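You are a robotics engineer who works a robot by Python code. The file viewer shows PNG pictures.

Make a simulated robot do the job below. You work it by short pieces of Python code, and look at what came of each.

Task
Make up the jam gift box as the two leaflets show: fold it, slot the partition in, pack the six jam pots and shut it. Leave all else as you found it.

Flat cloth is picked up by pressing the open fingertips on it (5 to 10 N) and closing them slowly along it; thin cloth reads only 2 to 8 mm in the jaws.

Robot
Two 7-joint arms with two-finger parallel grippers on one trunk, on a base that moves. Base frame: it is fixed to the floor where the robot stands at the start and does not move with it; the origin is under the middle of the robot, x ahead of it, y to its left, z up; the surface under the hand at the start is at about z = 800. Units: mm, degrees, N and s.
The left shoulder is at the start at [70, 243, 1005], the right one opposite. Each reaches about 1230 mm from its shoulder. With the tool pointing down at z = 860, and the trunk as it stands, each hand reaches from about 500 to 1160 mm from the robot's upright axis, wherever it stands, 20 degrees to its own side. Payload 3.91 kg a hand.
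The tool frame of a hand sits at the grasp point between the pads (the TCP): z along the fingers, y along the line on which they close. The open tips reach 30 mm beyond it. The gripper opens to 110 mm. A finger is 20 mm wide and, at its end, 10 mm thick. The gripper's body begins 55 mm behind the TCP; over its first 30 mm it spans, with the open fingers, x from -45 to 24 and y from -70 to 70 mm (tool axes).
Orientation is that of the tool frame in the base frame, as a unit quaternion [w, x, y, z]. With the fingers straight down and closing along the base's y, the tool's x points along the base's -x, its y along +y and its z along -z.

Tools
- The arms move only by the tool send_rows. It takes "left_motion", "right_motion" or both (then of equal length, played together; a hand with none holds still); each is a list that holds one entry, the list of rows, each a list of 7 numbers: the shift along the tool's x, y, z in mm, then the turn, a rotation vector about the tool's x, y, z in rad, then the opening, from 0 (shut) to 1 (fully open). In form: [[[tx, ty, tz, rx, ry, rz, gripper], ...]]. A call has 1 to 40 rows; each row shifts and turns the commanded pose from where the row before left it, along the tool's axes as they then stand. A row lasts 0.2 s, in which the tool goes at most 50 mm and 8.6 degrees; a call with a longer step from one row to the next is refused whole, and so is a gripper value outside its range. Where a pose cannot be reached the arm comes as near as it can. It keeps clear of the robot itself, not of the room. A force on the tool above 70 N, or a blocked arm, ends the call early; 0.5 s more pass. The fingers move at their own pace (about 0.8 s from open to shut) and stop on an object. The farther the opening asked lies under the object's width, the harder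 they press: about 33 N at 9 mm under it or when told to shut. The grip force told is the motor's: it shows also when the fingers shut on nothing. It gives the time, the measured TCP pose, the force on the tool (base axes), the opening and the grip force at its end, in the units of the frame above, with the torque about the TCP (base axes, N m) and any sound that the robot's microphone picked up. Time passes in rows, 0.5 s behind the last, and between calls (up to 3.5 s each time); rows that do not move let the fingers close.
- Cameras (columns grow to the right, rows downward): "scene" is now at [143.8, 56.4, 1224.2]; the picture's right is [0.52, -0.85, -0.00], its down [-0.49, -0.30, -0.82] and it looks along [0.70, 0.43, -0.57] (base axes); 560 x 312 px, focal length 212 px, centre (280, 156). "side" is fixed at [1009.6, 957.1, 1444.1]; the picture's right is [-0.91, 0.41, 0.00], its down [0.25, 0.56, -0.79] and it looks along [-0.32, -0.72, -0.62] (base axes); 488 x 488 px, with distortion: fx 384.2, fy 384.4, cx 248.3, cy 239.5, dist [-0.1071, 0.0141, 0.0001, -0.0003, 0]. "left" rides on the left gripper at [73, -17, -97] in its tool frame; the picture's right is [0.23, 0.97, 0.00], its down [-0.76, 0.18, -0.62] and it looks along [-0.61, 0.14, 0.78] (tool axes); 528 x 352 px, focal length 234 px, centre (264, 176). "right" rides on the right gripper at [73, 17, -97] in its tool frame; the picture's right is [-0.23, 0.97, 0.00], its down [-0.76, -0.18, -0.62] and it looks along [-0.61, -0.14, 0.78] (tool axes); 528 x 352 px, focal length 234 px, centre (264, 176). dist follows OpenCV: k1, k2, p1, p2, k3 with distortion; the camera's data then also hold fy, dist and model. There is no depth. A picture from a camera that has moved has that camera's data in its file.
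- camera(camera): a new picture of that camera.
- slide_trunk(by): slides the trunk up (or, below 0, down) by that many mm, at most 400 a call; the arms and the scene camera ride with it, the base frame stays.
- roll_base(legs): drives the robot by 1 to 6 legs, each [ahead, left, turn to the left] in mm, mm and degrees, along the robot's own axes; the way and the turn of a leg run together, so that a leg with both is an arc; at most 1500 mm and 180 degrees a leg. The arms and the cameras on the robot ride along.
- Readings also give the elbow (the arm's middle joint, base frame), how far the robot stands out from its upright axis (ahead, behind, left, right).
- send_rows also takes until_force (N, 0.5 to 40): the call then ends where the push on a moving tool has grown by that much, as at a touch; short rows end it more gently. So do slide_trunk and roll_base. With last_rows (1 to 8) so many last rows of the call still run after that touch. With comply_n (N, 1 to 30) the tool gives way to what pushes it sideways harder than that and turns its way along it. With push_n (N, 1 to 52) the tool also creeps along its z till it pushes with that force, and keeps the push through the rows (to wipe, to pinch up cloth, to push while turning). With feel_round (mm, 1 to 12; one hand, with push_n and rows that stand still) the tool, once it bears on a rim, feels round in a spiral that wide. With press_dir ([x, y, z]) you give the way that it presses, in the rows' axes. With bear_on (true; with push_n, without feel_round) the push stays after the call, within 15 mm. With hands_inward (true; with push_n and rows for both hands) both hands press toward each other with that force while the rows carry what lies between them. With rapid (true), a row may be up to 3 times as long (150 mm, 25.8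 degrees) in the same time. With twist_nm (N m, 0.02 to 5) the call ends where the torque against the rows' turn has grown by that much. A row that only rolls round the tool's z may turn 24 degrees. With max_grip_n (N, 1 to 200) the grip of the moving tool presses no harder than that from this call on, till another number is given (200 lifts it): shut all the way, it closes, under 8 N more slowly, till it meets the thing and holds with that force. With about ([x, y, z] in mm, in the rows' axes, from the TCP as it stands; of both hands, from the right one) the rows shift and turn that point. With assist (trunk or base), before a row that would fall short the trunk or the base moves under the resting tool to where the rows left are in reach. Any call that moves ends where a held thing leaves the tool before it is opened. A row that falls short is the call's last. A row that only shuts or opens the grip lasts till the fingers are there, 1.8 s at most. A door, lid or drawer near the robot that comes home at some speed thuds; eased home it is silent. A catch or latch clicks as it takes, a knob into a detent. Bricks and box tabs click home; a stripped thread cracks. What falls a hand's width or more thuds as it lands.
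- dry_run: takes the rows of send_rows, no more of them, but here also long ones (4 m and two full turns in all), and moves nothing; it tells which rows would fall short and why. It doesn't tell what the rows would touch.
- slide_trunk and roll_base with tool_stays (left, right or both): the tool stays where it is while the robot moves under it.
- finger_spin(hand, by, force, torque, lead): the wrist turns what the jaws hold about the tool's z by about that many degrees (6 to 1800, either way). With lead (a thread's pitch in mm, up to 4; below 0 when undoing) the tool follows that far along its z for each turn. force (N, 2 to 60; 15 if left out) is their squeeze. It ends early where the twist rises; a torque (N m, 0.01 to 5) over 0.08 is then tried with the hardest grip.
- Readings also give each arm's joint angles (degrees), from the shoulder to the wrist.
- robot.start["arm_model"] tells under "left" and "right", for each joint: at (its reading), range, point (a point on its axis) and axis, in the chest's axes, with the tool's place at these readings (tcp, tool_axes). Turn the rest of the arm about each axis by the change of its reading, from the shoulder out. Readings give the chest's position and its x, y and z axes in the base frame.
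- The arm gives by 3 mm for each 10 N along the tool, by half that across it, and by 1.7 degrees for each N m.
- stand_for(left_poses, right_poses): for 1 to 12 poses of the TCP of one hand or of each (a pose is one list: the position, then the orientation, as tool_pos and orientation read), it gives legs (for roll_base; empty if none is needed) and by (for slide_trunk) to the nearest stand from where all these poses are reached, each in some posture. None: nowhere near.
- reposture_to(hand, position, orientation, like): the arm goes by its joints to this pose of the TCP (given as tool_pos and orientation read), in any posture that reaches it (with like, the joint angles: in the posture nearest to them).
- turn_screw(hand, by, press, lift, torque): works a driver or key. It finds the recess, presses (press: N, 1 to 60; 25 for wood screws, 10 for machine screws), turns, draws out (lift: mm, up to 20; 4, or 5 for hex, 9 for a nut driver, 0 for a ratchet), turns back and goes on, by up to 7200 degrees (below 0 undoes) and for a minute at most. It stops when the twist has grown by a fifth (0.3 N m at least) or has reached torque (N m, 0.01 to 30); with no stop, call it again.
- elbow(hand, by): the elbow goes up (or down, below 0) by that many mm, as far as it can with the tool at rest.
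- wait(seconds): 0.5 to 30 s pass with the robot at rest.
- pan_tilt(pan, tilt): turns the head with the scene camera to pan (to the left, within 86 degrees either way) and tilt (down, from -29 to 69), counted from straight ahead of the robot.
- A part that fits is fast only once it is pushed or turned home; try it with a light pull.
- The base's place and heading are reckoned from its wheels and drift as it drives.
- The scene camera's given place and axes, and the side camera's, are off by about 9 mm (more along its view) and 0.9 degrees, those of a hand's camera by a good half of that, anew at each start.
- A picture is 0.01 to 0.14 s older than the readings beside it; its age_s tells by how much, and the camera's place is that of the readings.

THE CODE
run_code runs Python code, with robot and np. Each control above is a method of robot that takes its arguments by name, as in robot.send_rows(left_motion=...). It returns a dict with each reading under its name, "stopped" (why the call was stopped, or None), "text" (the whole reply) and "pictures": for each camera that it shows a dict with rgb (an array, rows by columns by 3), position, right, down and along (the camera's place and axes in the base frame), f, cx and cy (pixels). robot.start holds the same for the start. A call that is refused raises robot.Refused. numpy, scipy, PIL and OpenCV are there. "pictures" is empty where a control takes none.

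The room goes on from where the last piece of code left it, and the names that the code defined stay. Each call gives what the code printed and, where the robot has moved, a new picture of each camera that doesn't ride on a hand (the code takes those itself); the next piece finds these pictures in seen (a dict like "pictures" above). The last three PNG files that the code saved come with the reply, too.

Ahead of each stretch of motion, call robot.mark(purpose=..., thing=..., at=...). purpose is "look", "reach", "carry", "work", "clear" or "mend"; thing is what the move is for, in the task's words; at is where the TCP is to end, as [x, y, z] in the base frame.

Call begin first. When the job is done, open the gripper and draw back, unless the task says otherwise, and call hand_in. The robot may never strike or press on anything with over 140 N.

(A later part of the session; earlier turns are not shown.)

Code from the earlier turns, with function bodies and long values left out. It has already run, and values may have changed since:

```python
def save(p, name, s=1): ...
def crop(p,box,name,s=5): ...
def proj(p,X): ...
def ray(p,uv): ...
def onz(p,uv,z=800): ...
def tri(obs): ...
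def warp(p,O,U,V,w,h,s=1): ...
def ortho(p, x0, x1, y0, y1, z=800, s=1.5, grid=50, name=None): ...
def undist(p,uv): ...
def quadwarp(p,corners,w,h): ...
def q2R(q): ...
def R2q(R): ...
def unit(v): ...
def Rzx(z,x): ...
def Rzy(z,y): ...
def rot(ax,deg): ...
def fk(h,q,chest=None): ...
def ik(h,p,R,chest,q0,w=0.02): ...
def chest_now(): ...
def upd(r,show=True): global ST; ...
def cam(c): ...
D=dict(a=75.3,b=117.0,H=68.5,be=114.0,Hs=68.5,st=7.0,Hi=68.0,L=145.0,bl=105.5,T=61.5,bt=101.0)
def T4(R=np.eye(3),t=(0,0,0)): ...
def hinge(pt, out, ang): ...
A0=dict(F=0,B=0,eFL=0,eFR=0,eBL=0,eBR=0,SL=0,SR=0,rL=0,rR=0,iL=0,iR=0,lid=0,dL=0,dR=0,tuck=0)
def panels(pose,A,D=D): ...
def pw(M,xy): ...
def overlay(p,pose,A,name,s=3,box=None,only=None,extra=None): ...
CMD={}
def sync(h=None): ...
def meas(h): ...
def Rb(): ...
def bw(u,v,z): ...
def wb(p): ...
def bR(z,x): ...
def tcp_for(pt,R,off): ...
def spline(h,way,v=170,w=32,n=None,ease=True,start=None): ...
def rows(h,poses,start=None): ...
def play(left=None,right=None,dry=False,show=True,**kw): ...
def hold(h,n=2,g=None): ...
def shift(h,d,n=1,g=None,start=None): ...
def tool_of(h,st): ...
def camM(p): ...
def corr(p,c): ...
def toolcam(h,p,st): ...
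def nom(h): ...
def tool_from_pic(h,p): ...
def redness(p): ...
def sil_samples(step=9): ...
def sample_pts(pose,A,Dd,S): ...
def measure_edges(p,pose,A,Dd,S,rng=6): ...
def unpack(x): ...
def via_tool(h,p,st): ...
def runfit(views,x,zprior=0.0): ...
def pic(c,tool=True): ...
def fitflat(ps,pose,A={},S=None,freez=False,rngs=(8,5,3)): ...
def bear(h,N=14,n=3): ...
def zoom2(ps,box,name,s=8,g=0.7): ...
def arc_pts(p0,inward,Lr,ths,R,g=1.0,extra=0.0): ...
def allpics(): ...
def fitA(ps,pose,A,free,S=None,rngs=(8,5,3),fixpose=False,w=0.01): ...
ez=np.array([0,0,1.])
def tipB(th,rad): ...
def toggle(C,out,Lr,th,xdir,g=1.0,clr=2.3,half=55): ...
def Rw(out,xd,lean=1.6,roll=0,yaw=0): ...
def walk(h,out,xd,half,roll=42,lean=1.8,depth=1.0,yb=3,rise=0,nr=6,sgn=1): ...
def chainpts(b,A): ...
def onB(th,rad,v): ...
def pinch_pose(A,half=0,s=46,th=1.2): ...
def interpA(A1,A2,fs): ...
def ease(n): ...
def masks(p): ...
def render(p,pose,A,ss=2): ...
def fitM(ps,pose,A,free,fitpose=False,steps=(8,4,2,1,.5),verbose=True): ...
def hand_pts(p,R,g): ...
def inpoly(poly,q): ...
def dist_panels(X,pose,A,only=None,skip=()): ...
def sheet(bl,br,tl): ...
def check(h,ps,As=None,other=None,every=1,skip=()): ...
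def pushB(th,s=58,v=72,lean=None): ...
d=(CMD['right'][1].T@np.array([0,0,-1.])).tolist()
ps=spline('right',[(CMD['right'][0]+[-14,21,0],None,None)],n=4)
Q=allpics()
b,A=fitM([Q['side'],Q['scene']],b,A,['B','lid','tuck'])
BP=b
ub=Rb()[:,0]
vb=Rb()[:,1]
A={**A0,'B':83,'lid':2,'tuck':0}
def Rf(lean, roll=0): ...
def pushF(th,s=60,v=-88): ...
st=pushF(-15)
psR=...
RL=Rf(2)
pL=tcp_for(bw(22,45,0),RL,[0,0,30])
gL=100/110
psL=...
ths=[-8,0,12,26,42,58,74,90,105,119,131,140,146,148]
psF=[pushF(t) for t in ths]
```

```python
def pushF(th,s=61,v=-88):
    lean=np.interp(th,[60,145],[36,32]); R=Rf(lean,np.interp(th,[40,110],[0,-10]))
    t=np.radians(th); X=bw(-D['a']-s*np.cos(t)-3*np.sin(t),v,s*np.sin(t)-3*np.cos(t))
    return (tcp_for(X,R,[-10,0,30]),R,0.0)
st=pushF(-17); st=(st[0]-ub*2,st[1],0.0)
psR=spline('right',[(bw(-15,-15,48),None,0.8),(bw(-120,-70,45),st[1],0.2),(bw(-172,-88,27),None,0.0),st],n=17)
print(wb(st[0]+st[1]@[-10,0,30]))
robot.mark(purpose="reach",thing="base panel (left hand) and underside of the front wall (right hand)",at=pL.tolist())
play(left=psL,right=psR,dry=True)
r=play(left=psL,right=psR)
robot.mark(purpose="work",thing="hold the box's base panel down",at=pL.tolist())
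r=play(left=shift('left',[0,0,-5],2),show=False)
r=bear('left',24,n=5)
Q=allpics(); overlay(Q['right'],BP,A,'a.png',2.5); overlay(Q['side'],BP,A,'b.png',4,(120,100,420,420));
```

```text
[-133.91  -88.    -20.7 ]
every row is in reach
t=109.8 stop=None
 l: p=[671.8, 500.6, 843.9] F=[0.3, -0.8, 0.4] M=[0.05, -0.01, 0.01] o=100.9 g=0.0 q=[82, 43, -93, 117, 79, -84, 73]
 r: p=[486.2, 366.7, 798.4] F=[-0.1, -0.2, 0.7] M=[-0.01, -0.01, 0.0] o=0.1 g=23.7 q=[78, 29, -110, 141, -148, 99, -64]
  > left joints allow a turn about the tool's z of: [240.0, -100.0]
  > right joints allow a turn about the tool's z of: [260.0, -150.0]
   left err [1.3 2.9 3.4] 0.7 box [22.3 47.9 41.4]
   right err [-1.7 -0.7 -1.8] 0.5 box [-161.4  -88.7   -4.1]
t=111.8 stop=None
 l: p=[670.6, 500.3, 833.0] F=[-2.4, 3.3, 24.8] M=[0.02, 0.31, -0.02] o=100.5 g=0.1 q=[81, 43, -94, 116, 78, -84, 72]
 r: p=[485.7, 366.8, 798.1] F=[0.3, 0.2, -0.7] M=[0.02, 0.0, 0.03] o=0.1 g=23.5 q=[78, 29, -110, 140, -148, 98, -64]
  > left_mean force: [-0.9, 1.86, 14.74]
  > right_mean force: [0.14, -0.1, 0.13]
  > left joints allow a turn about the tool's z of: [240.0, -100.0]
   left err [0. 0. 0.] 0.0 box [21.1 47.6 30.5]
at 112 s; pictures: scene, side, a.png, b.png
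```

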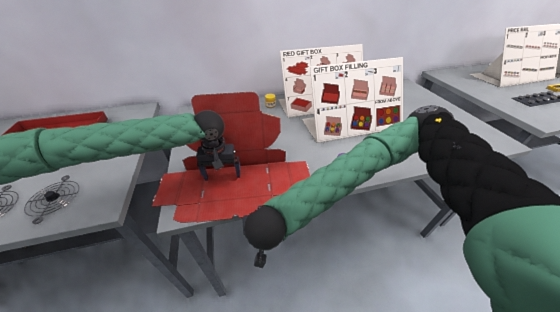

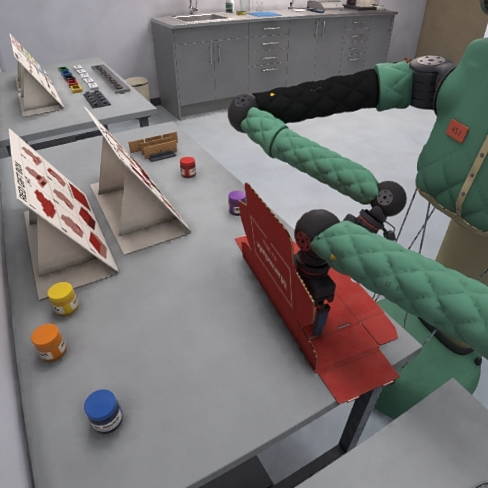

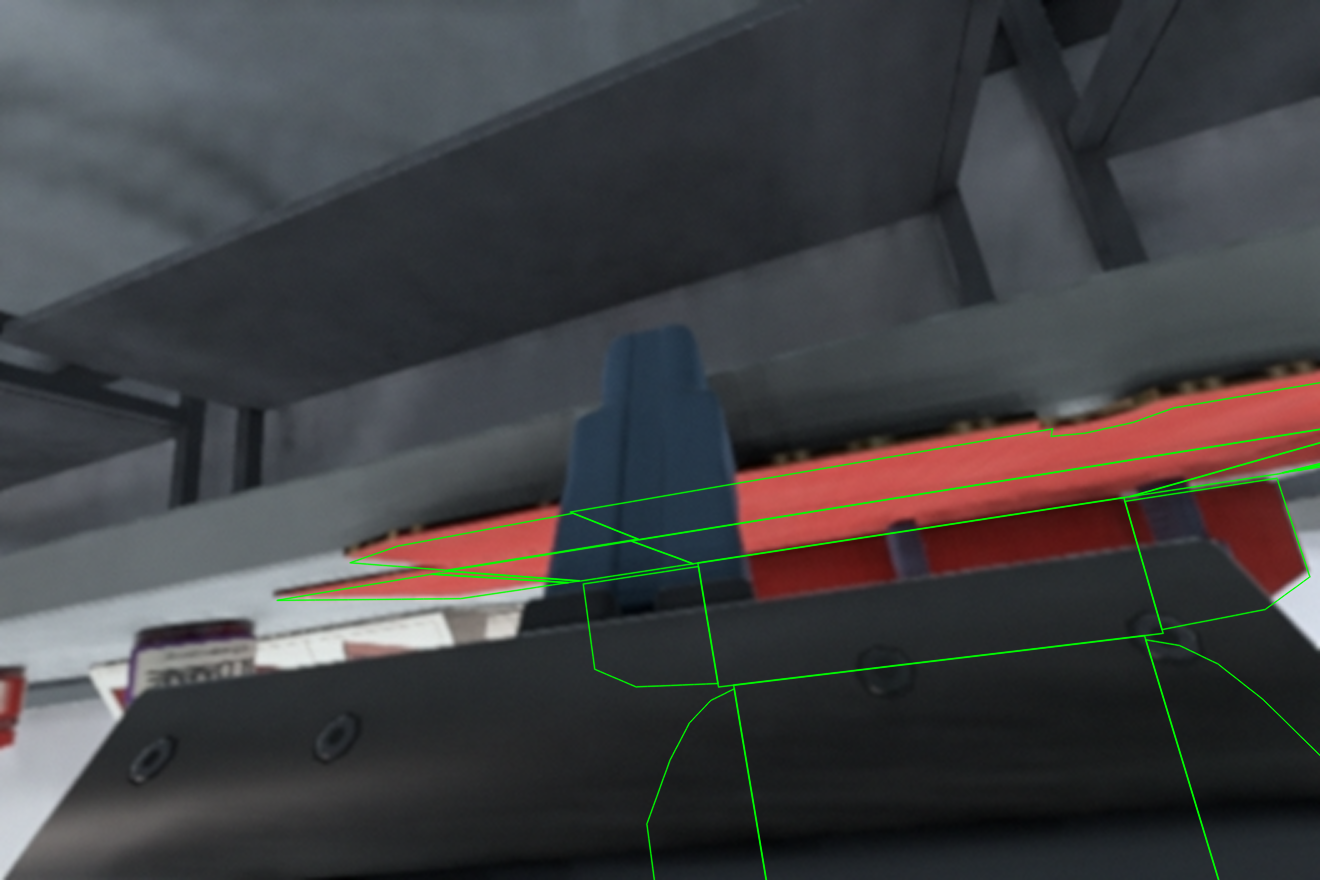

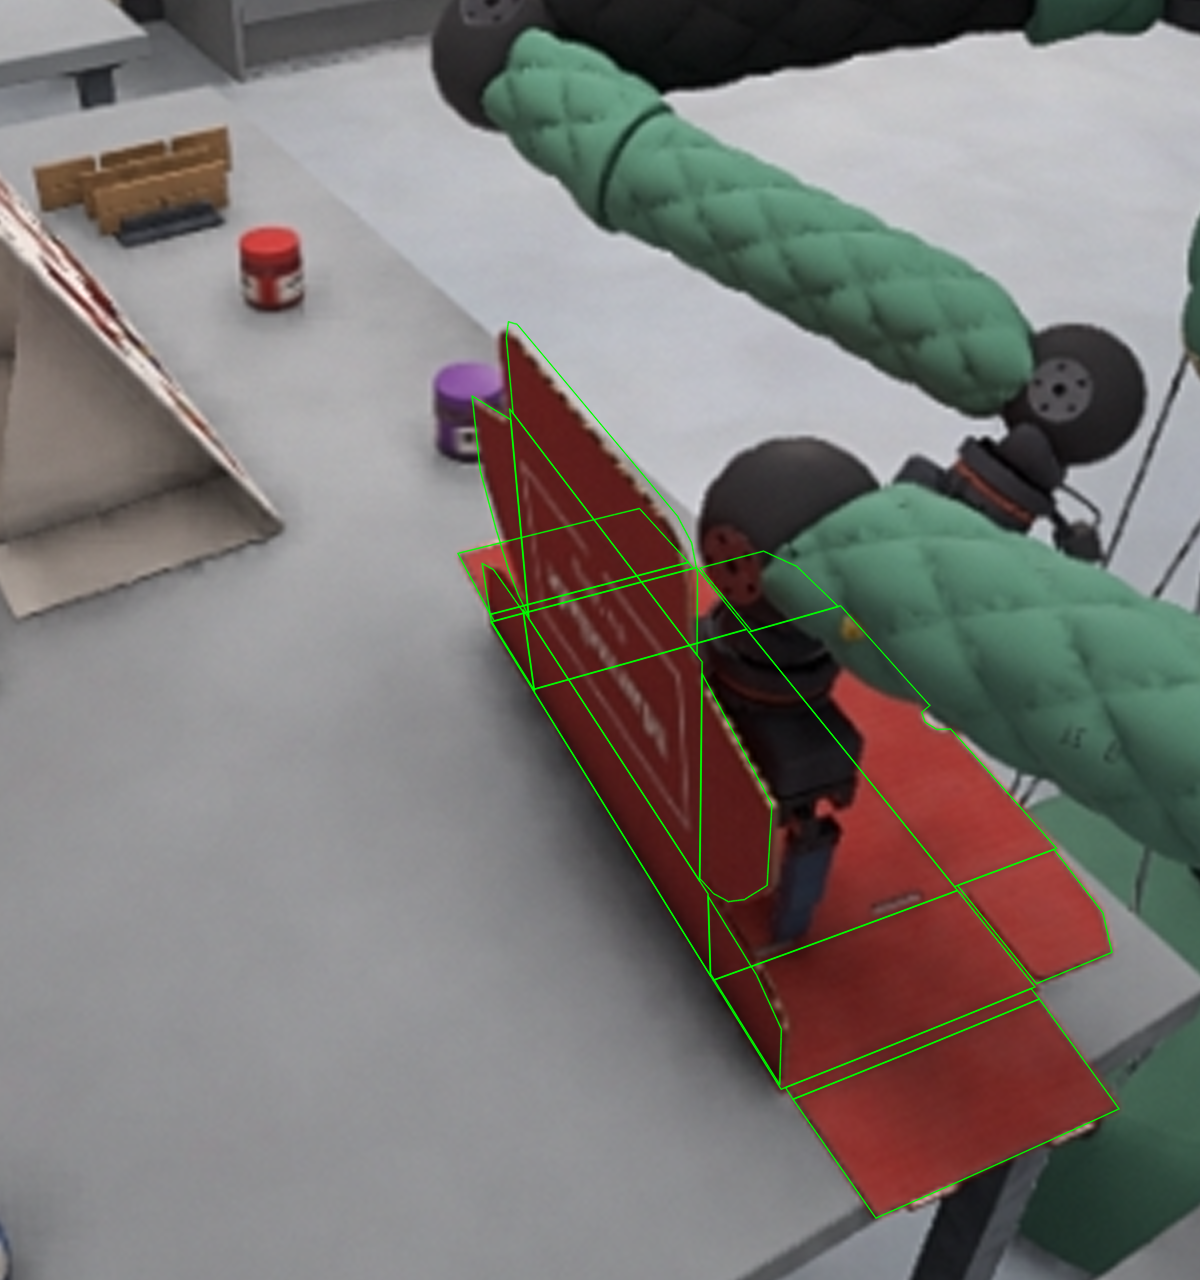

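```python
ths=[-12,-3,9,23,39,56,73,90,106,120,132,140,145,146]
psF=[pushF(t) for t in ths]
robot.mark(purpose="work",thing="fold the front wall up and overbend it",at=psF[-1][0].tolist())
r=play(right=psF+psF[-1:]*3)
Q=allpics(); overlay(Q['left'],BP,{**A,'F':144},'a.png',2.5); overlay(Q['side'],BP,{**A,'F':144},'b.png',4,(120,100,420,420));
```

```text
t=115.3 stop=None
 l: p=[672.0, 500.1, 833.2] F=[0.8, -0.4, 25.2] M=[0.14, 0.17, 0.28] o=100.5 g=0.0 q=[81, 43, -94, 116, 78, -84, 73]
 r: p=[593.1, 364.5, 860.2] F=[-7.7, 2.6, 11.1] M=[0.0, -0.12, 0.05] o=0.1 g=23.6 q=[82, 37, -99, 134, -138, 81, -74]
  > left_mean force: [0.45, -0.55, 24.91]
  > right_mean force: [-7.45, 2.14, 11.48]
  > right joints allow a turn about the tool's z of: [290.0, -140.0]
   right err [-4.5  2.2  1.3] 0.2 box [-54.4 -89.3  57.7]
at 115 s; pictures: scene, side, a.png, b.png
```

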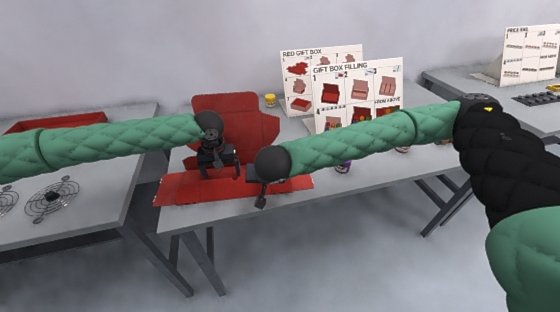

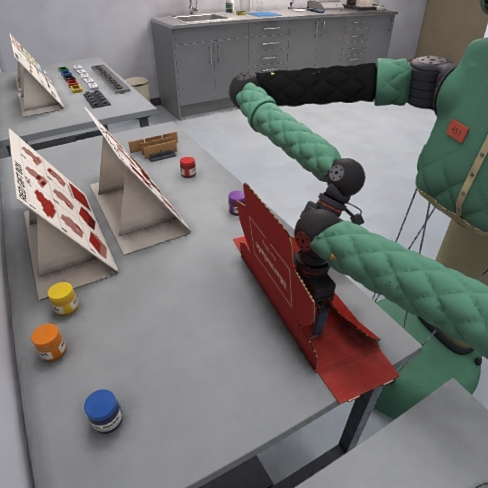

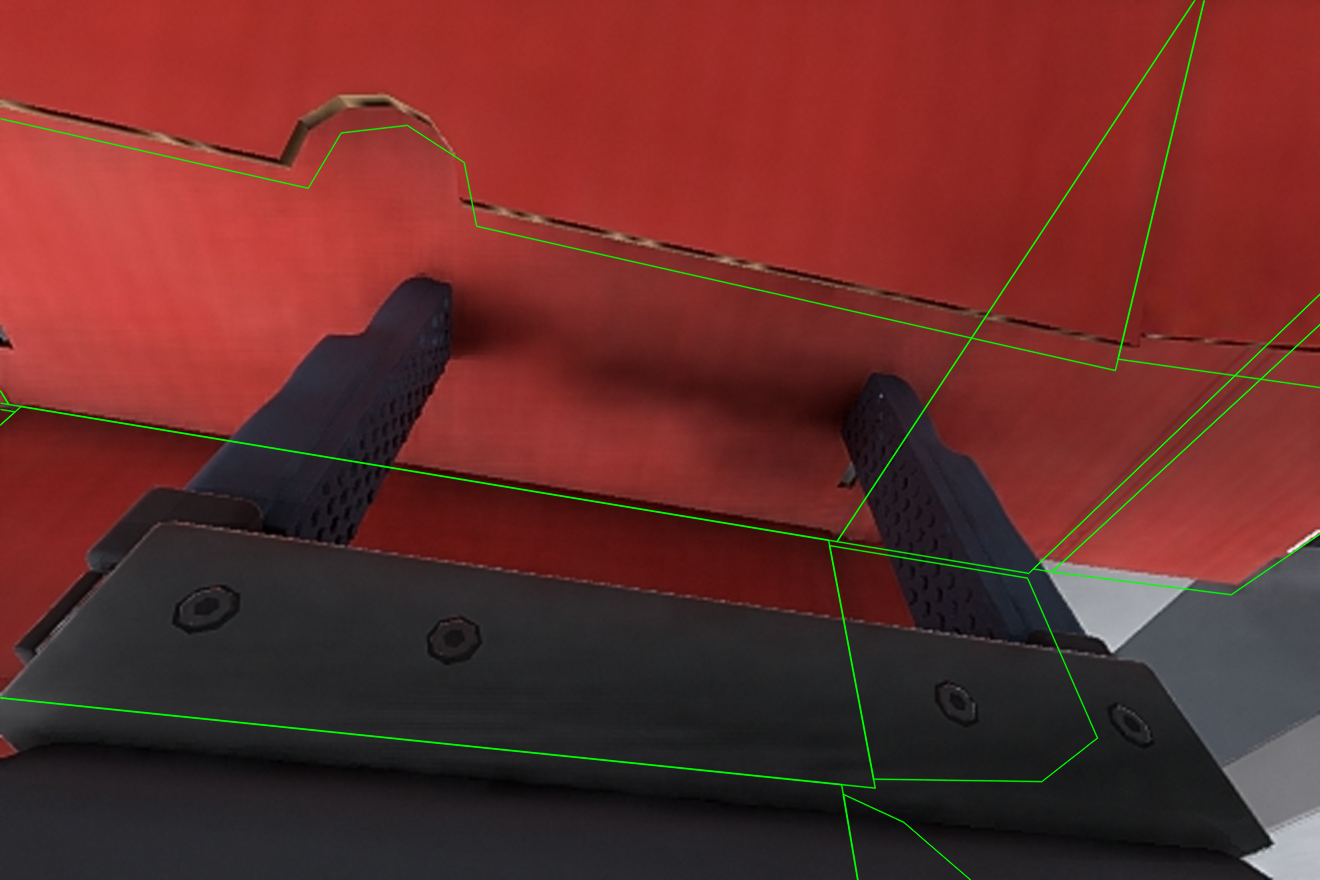

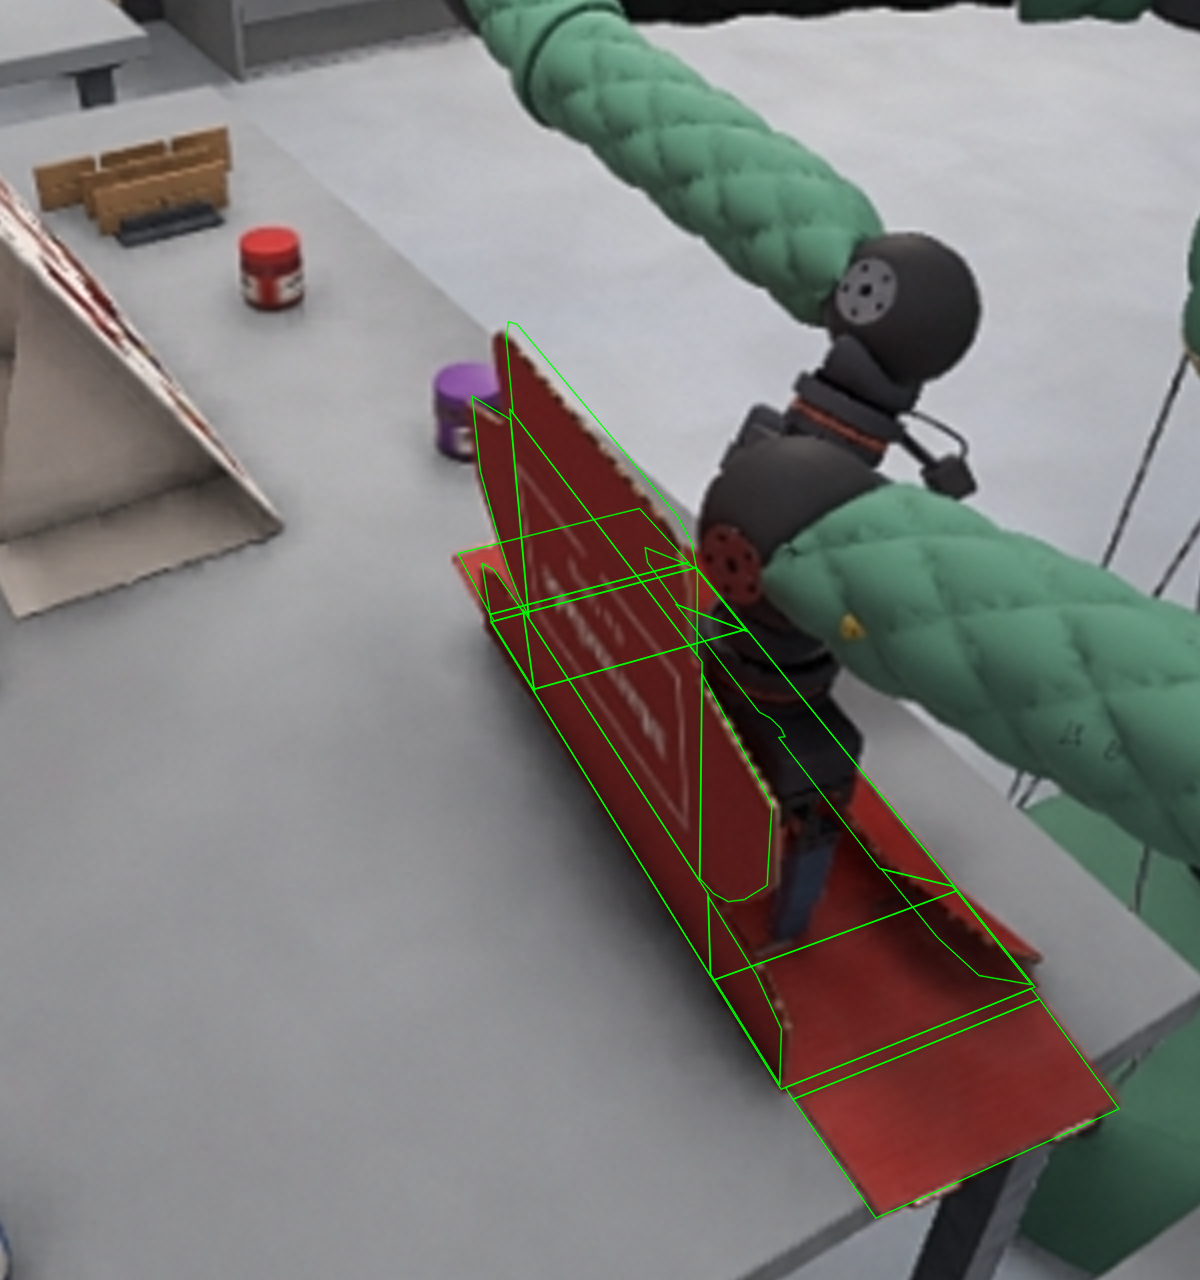

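```python
crop(Q['side'],(320,290,410,390),'c1.png',10)
ps=[pushF(t) for t in [142,133,120,106,92,80,70]]
e=pushF(64); ps+=[(e[0]-ub*5,e[1],0.0)]
robot.mark(purpose="clear",thing="front wall",at=ps[-1][0].tolist())
r=play(right=ps)
Q=allpics(); b,A=fitA([Q['side'],Q['scene'],Q['left'],Q['right']],BP,{**A,'F':88},['F','eFL','eFR','B','lid'],rngs=(8,5,3))
overlay(Q['left'],b,A,'a.png',2.5); overlay(Q['side'],b,A,'b.png',4,(120,100,420,420));
```

```text
t=117.9 stop=None
 l: p=[672.0, 500.1, 833.2] F=[-0.4, -2.5, 25.4] M=[0.15, 0.2, 0.32] o=100.5 g=0.0 q=[81, 43, -93, 116, 78, -84, 73]
 r: p=[512.6, 366.4, 870.9] F=[0.1, 0.6, 0.0] M=[-0.03, -0.02, 0.0] o=0.1 g=23.6 q=[83, 32, -102, 142, -140, 96, -67]
  > right joints allow a turn about the tool's z of: [270.0, -150.0]
   right err [-0.4  0.5 -3.6] 0.6 box [-134.9  -88.6   68.4]
fit [648.05 452.37 802.5   -0.15] {'F': 81.3, 'eFL': 0.0, 'eFR': 7.4, 'B': 69.3, 'lid': 18.4} [46, 56, 5, 17] 0.67
at 118 s; pictures: scene, side, c1.png, a.png, b.png
```

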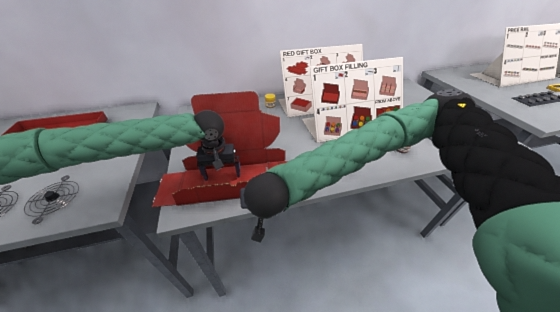

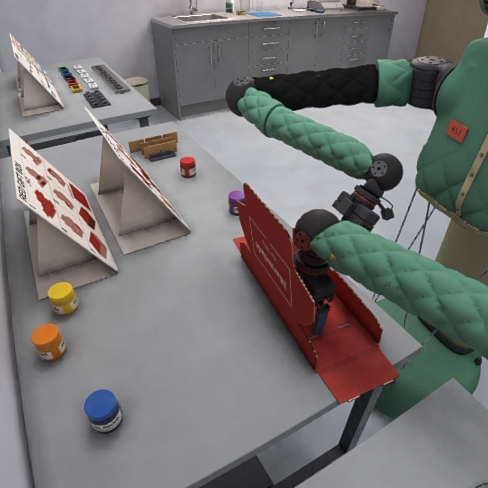

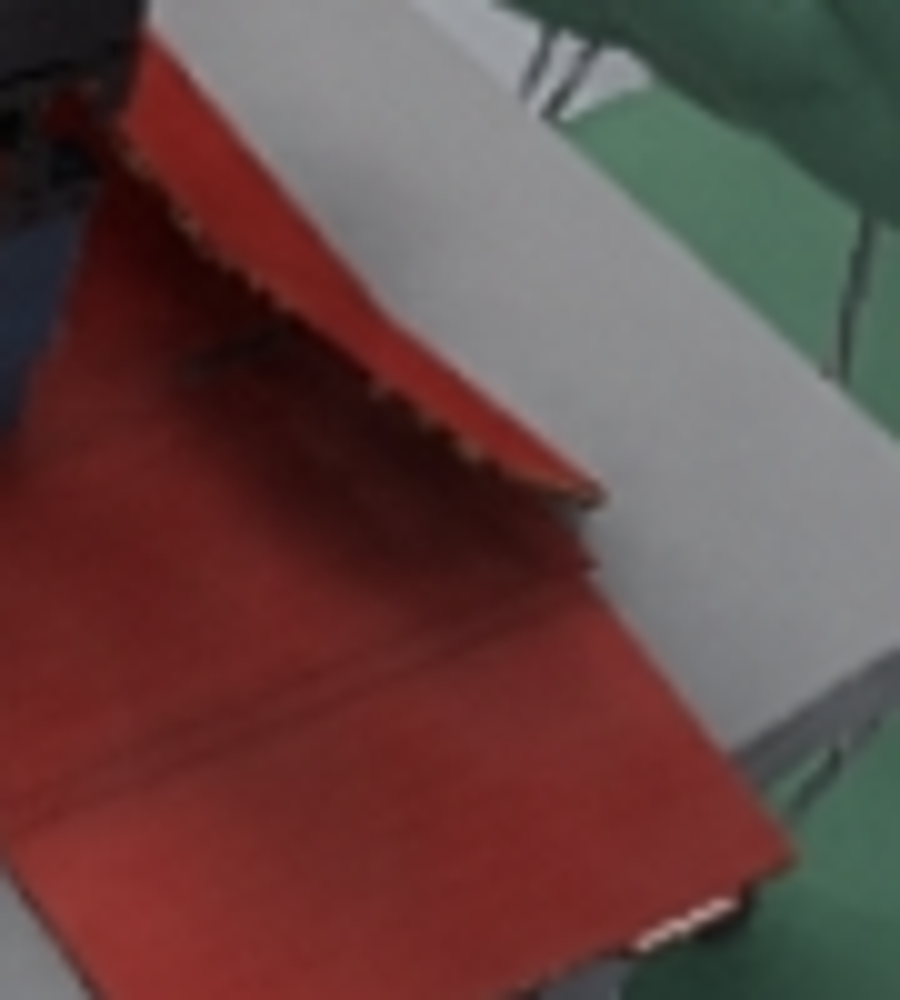

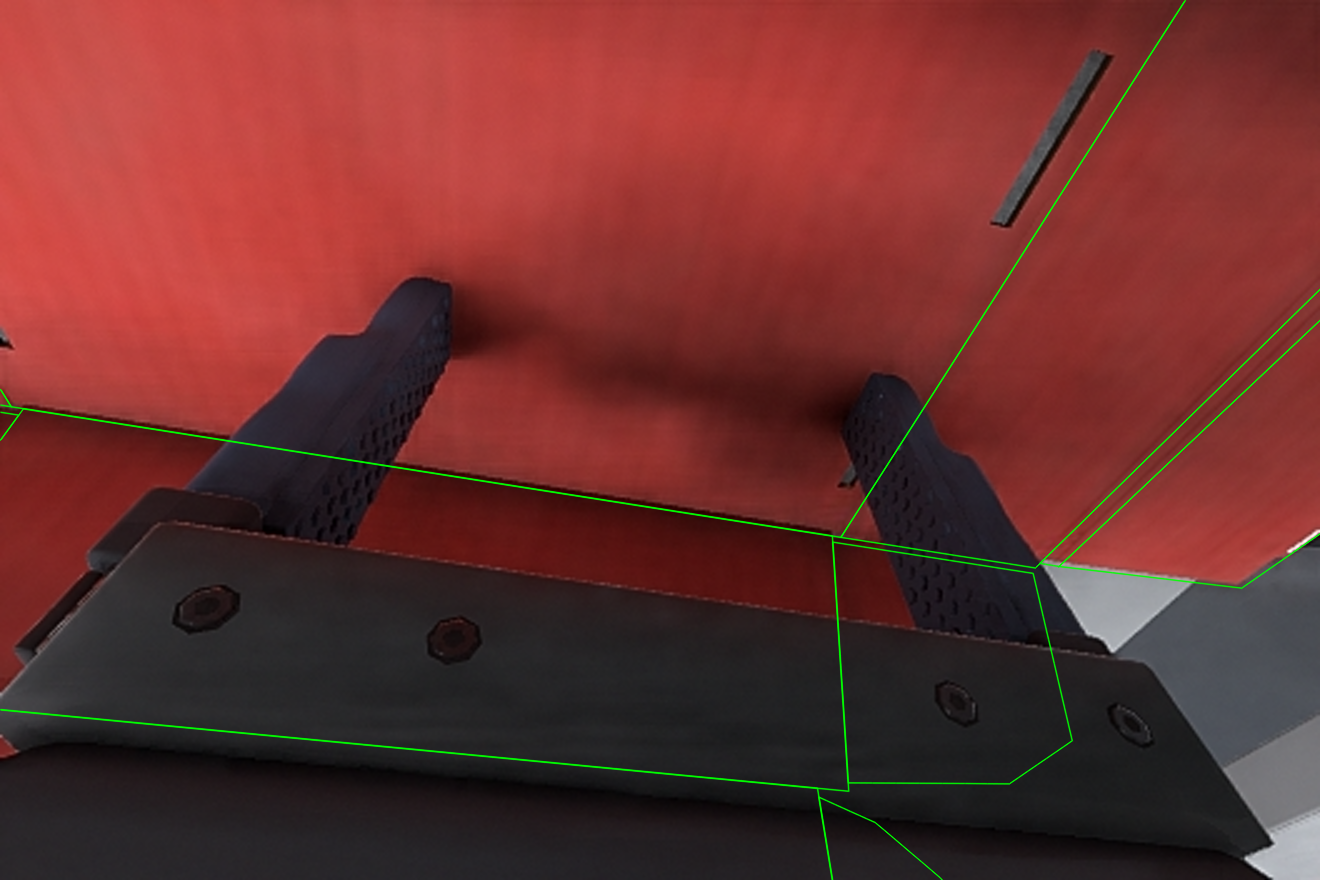

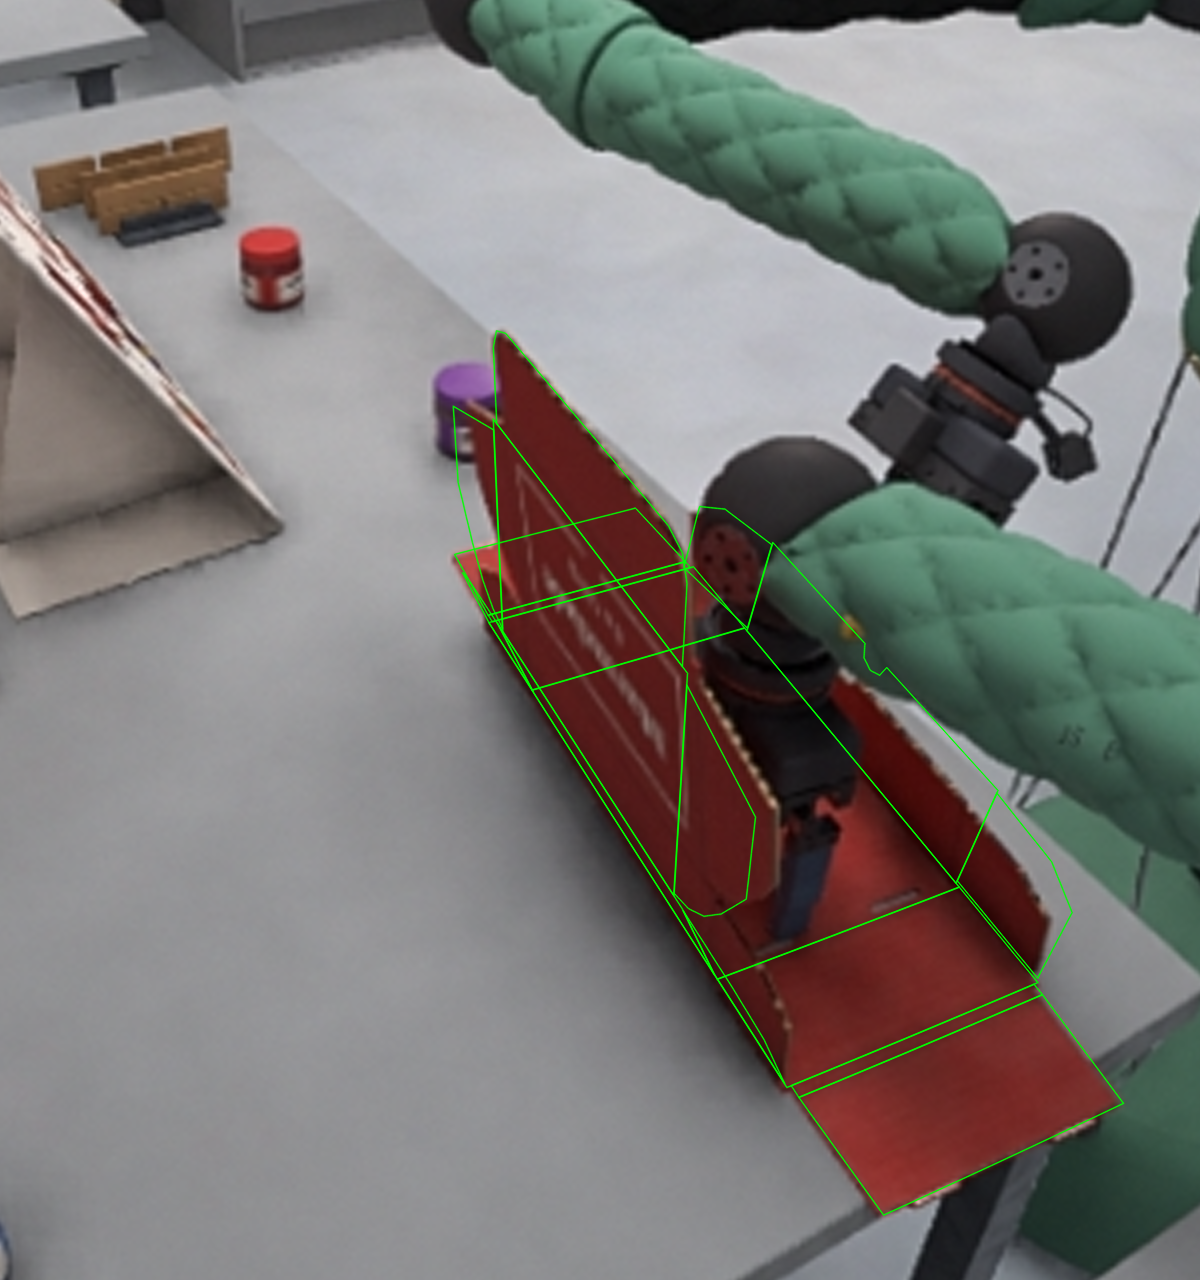

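```python
HZ=-1.5
def hinge(pt,out,ang):
    x=unit(out); z=np.array([0,0,1.]); y=np.cross(z,x)
    return T4(np.stack([x,y,z],1)@rot([0,1,0],-ang),np.array(pt,float)+[0,0,HZ])@T4(t=(0,0,-HZ))
Q=allpics()
b,A=fitM([Q['side'],Q['scene'],Q['right'],Q['left']],BP,{**A0,'F':93,'B':84,'lid':2,'tuck':0},['F','eFL','eFR','eBL','eBR','B','lid','tuck','dL','dR'],fitpose=True,steps=(4,2,1))
overlay(Q['right'],b,A,'a.png',2.5); overlay(Q['side'],b,A,'b.png',4,(120,100,420,420)); overlay(Q['scene'],b,A,'c.png',6,(140,70,340,230));
```

```text
fitM [648.84 452.01 802.5   -0.04] {'F': 98.0, 'eFL': 0.0, 'eFR': -1.0, 'eBL': 1.0, 'eBR': 9.0, 'B': 81.0, 'lid': 5.0, 'tuck': -8.0, 'dL': 0.0, 'dR': 3.0} 340
at 118 s; pictures: a.png, b.png, c.png
```

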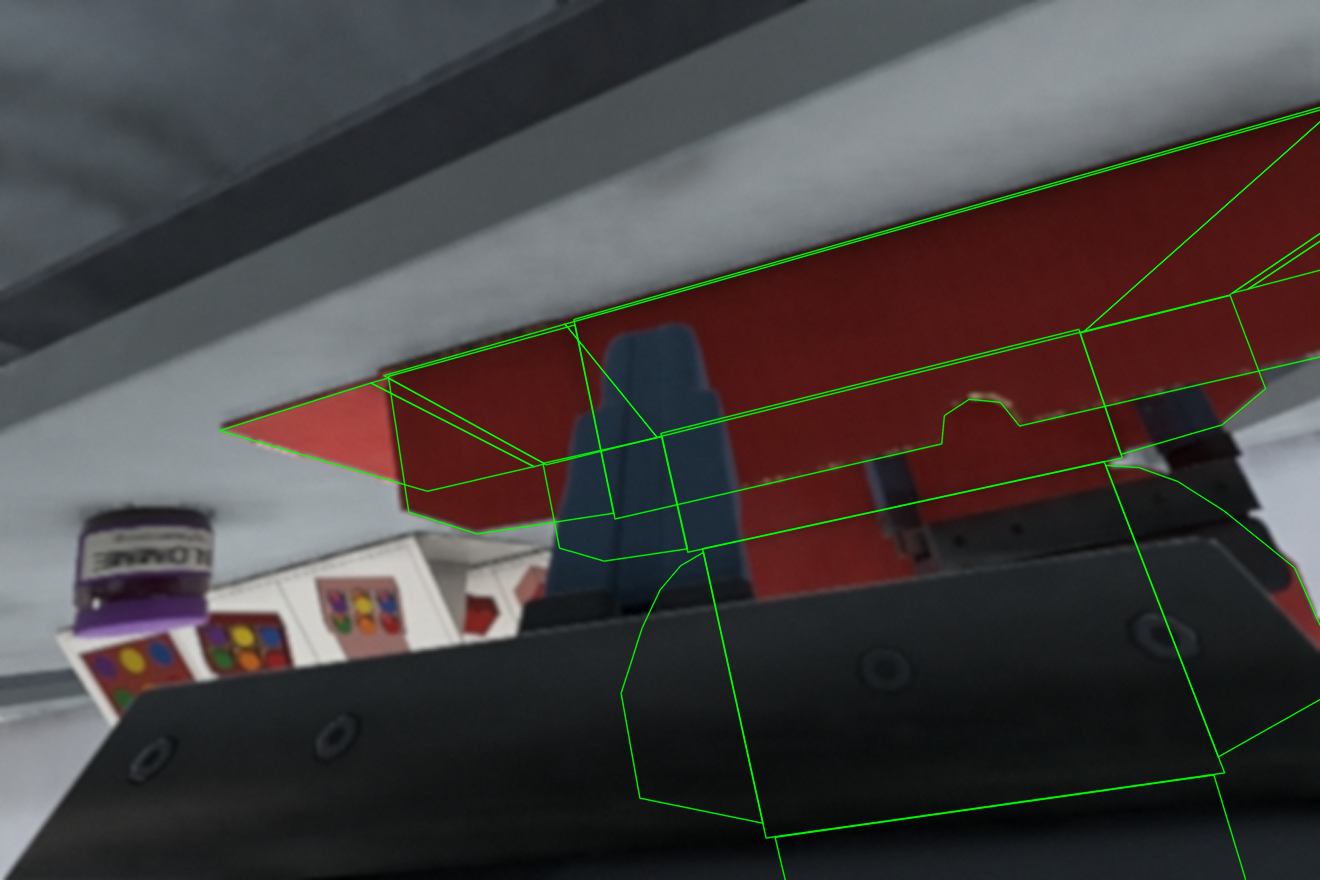

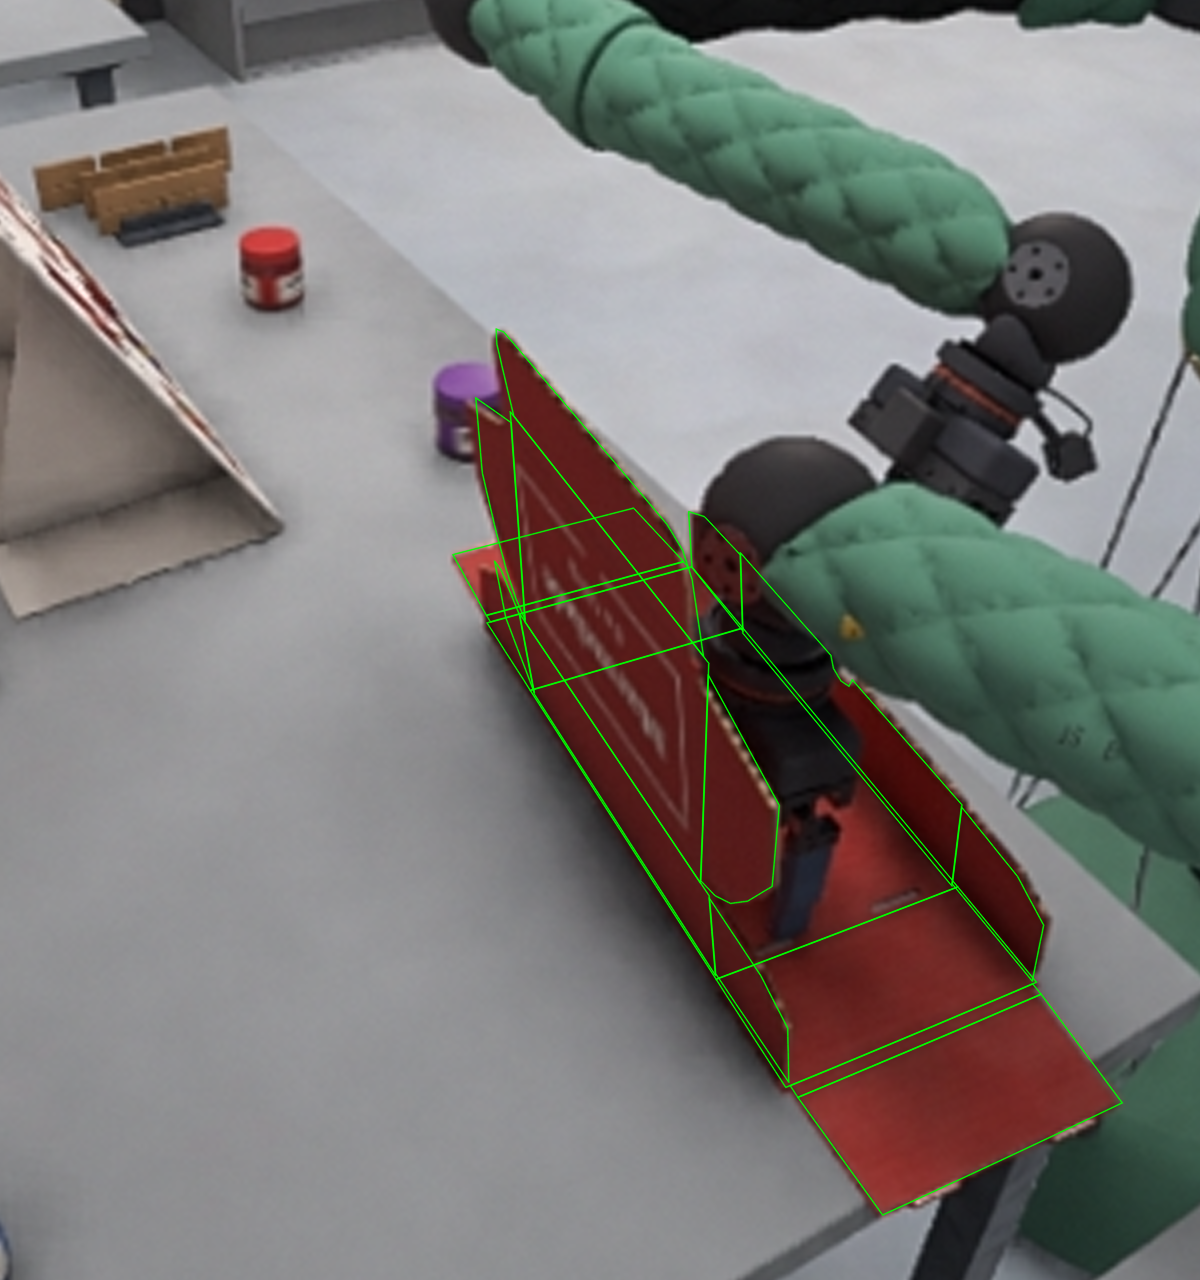

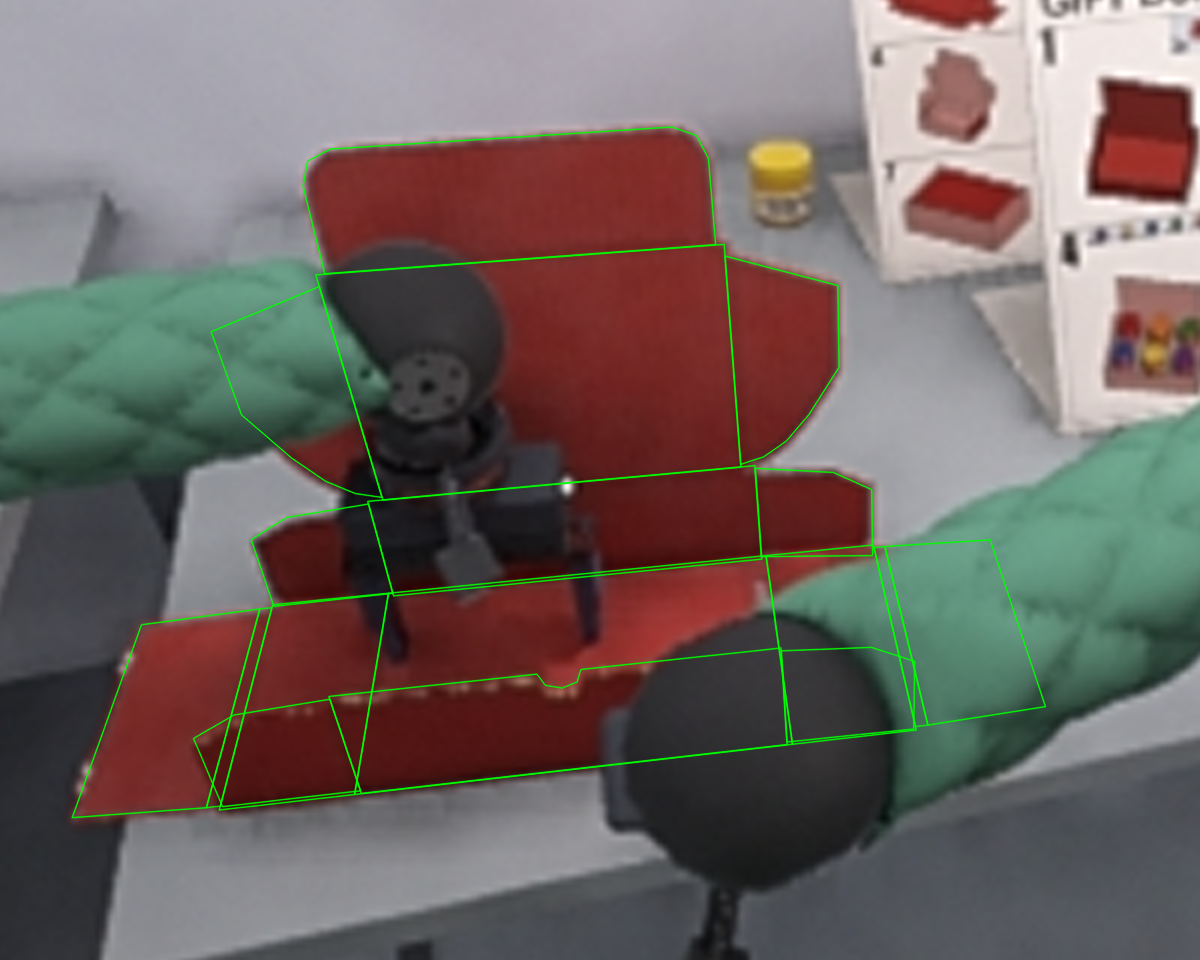

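```python
BP=b; ub=Rb()[:,0]; vb=Rb()[:,1]; A.update(eBR=2,F=96,B=82)
def earpose(fb,side,phi,rad=50,zt=12,tilt=None,lead=8,extra=0):
    """fb=-1 front, +1 back; side=+1 left, -1 right; closed fingers, camera toward the robot"""
    ph=np.radians(phi); d=np.array([-fb*np.sin(ph),side*np.cos(ph),0]); nrm=np.array([fb*np.cos(ph),side*np.sin(ph),0])
    if tilt is None: tilt=np.interp(phi,[30,100],[45,24]) if fb>0 else np.interp(phi,[0,100],[18,24])
    R=Rf(-fb*lead*np.cos(ph) if fb<0 else 0,side*tilt)
    C=np.array([[x,y,30] for x in(-10,10) for y in(-10,10)])@(Rb().T@R).T
    X=np.array([fb*D['a'],side*D['be'],0])+d*rad+nrm*(1.5+extra)
    c0=C.mean(0); X=X-nrm*((C-c0)@nrm).min(); X[2]=zt-(C-c0)[:,2].min()
    return (tcp_for(bw(*X),R,[0,0,30]),R,0.0)
st=earpose(-1,-1,0,extra=14)
ps0=spline('right',[(bw(-128,-140,52),None,None),st],v=130,w=36)
phis=[0,10,24,40,57,74,91,106,119,128,132]
ps1=[earpose(-1,-1,f) for f in phis]
check('right',ps0,A,every=2); check('right',ps1,[{**A,'eFR':f} for f in phis],every=2)
ps2=[earpose(1,-1,f) for f in phis]
check('right',ps2,[{**A,'eFR':86,'eBR':f} for f in phis],every=2)
```

```text
0 [-135  -96   68] fing (38, 'F') body (96, 'F') cam (168, 'eFR') arm (177, 'eFR') hands 78 leaf 343 zmin 40 q [83, 33, -103, 142, -141, 95, -68] 
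2 [-129 -136   53] fing (31, 'eFR') body (83, 'F') cam (159, 'eFR') arm (171, 'eFR') hands 103 leaf 329 zmin 25 q [83, 39, -105, 143, -144, 92, -70] 
4 [-121 -157   48] fing (24, 'eFR') body (67, 'eFR') cam (146, 'eFR') arm (154, 'eFR') hands 119 leaf 314 zmin 17 q [83, 46, -102, 141, -134, 80, -77] 
6 [-111 -170   45] fing (18, 'eFR') body (54, 'eFR') cam (130, 'eFR') arm (140, 'eFR') hands 134 leaf 289 zmin 14 q [83, 51, -100, 138, -120, 69, -86] 
8 [-104 -172   45] fing (15, 'eFR') body (49, 'eFR') cam (122, 'eFR') arm (134, 'eFR') hands 131 leaf 274 zmin 14 q [82, 52, -98, 135, -110, 65, -93] 
0 [ -90 -172   45] fing (2, 'eFR') body (46, 'eFR') cam (111, 'eFR') arm (131, 'eFR') hands 123 leaf 262 zmin 14 q [78, 52, -93, 133, -110, 67, -95] 
2 [ -71 -174   45] fing (2, 'eFR') body (50, 'eFR') cam (109, 'eFR') arm (135, 'eFR') hands 117 leaf 242 zmin 14 q [78, 52, -93, 131, -108, 66, -98] 
4 [ -43 -163   44] fing (1, 'eFR') body (50, 'F') cam (90, 'F') arm (110, 'dR') hands 99 leaf 217 zmin 14 q [78, 50, -92, 126, -102, 64, -103] 
6 [ -24 -135   44] fing (0, 'eFR') body (46, 'F') cam (75, 'F') arm (71, 'dR') hands 72 leaf 209 zmin 14 q [78, 46, -91, 121, -96, 64, -106] 
8 [ -22 -113   44] fing (0, 'eFR') body (43, 'F') cam (69, 'F') arm (51, 'dR') hands 50 leaf 217 zmin 14 q [77, 44, -90, 119, -92, 65, -108] 
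10 [ -25 -103   44] fing (0, 'eFR') body (39, 'F') cam (66, 'F') arm (47, 'dR') hands 40 leaf 225 zmin 14 q [77, 43, -90, 118, -90, 65, -108] 
0 [  86 -184   40] fing (0, 'eBR') body (11, 'dR') cam (77, 'iR') arm (102, 'dR') hands 145 leaf 81 zmin 14 q [56, 48, -65, 106, -82, 60, -134] 
2 [  66 -185   40] fing (0, 'eBR') body (12, 'dR') cam (77, 'iR') arm (105, 'dR') hands 142 leaf 97 zmin 14 q [56, 49, -65, 109, -83, 60, -133] 
4 [  40 -170   42] fing (0, 'eBR') body (19, 'dR') cam (90, 'iR') arm (76, 'dR') hands 125 leaf 132 zmin 14 q [59, 48, -68, 113, -90, 64, -123] 
6 [  24 -136   43] fing (0, 'eBR') body (13, 'dR') cam (76, 'F') arm (37, 'dR') hands 77 leaf 171 zmin 14 q [63, 44, -72, 115, -97, 72, -114] 
8 [  24 -114   43] fing (1, 'eBR') body (14, 'dR') cam (66, 'F') arm (23, 'dR') hands 51 leaf 189 zmin 14 q [64, 41, -74, 114, -99, 75, -111] 
10 [  27 -103   43] fing (2, 'eBR') body (10, 'dR') cam (61, 'F') arm (16, 'dR') hands 40 leaf 194 zmin 14 q [65, 40, -74, 114, -100, 75, -110]
at 118 s; pictures: none, as the robot has not moved
```

```python
robot.mark(purpose="work",thing="fold the front-right ear in",at=ps1[-1][0].tolist())
r=play(right=ps0+ps1+ps1[-1:])
Qa=allpics(); overlay(Qa['right'],BP,{**A,'eFR':130},'a.png',2)
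ps=[earpose(-1,-1,f,rad=rd,zt=z) for f,rd,z in [(126,50,12),(112,50,13),(96,52,15),(80,57,17),(68,66,18)]]
robot.mark(purpose="clear",thing="front-right ear",at=ps[-1][0].tolist())
r=play(right=ps)
Q=allpics(); overlay(Q['right'],BP,{**A,'eFR':86,'F':92},'b.png',2); overlay(Q['scene'],BP,{**A,'eFR':86,'F':92},'c.png',6,(140,70,340,230));
```

```text
t=122.3 stop=None
 l: p=[672.7, 500.2, 832.8] F=[3.5, 0.9, 23.1] M=[0.09, 0.12, 0.4] o=99.8 g=0.0 q=[81, 43, -94, 116, 78, -84, 73]
 r: p=[623.3, 349.8, 841.6] F=[0.0, -1.1, -0.5] M=[-0.04, -0.03, 0.0] o=0.1 g=23.7 q=[82, 43, -96, 119, -89, 61, -108]
  > right joints allow a turn about the tool's z of: [280.0, -60.0]
   right err [-0.8  0.5 -5.1] 0.3 box [ -25.5 -102.2   39.1]
t=123.9 stop=None
 l: p=[672.6, 500.2, 832.8] F=[3.4, 0.4, 24.1] M=[0.09, 0.12, 0.38] o=99.8 g=0.0 q=[82, 43, -93, 116, 78, -84, 73]
 r: p=[627.9, 290.7, 849.5] F=[0.6, 0.5, 0.0] M=[0.04, 0.02, 0.0] o=0.1 g=23.7 q=[84, 49, -97, 124, -96, 60, -105]
  > right joints allow a turn about the tool's z of: [280.0, -60.0]
   right err [-0.9  0.4 -3. ] 0.7 box [ -20.8 -161.3   47. ]
at 124 s; pictures: scene, side, a.png, b.png, c.png
```

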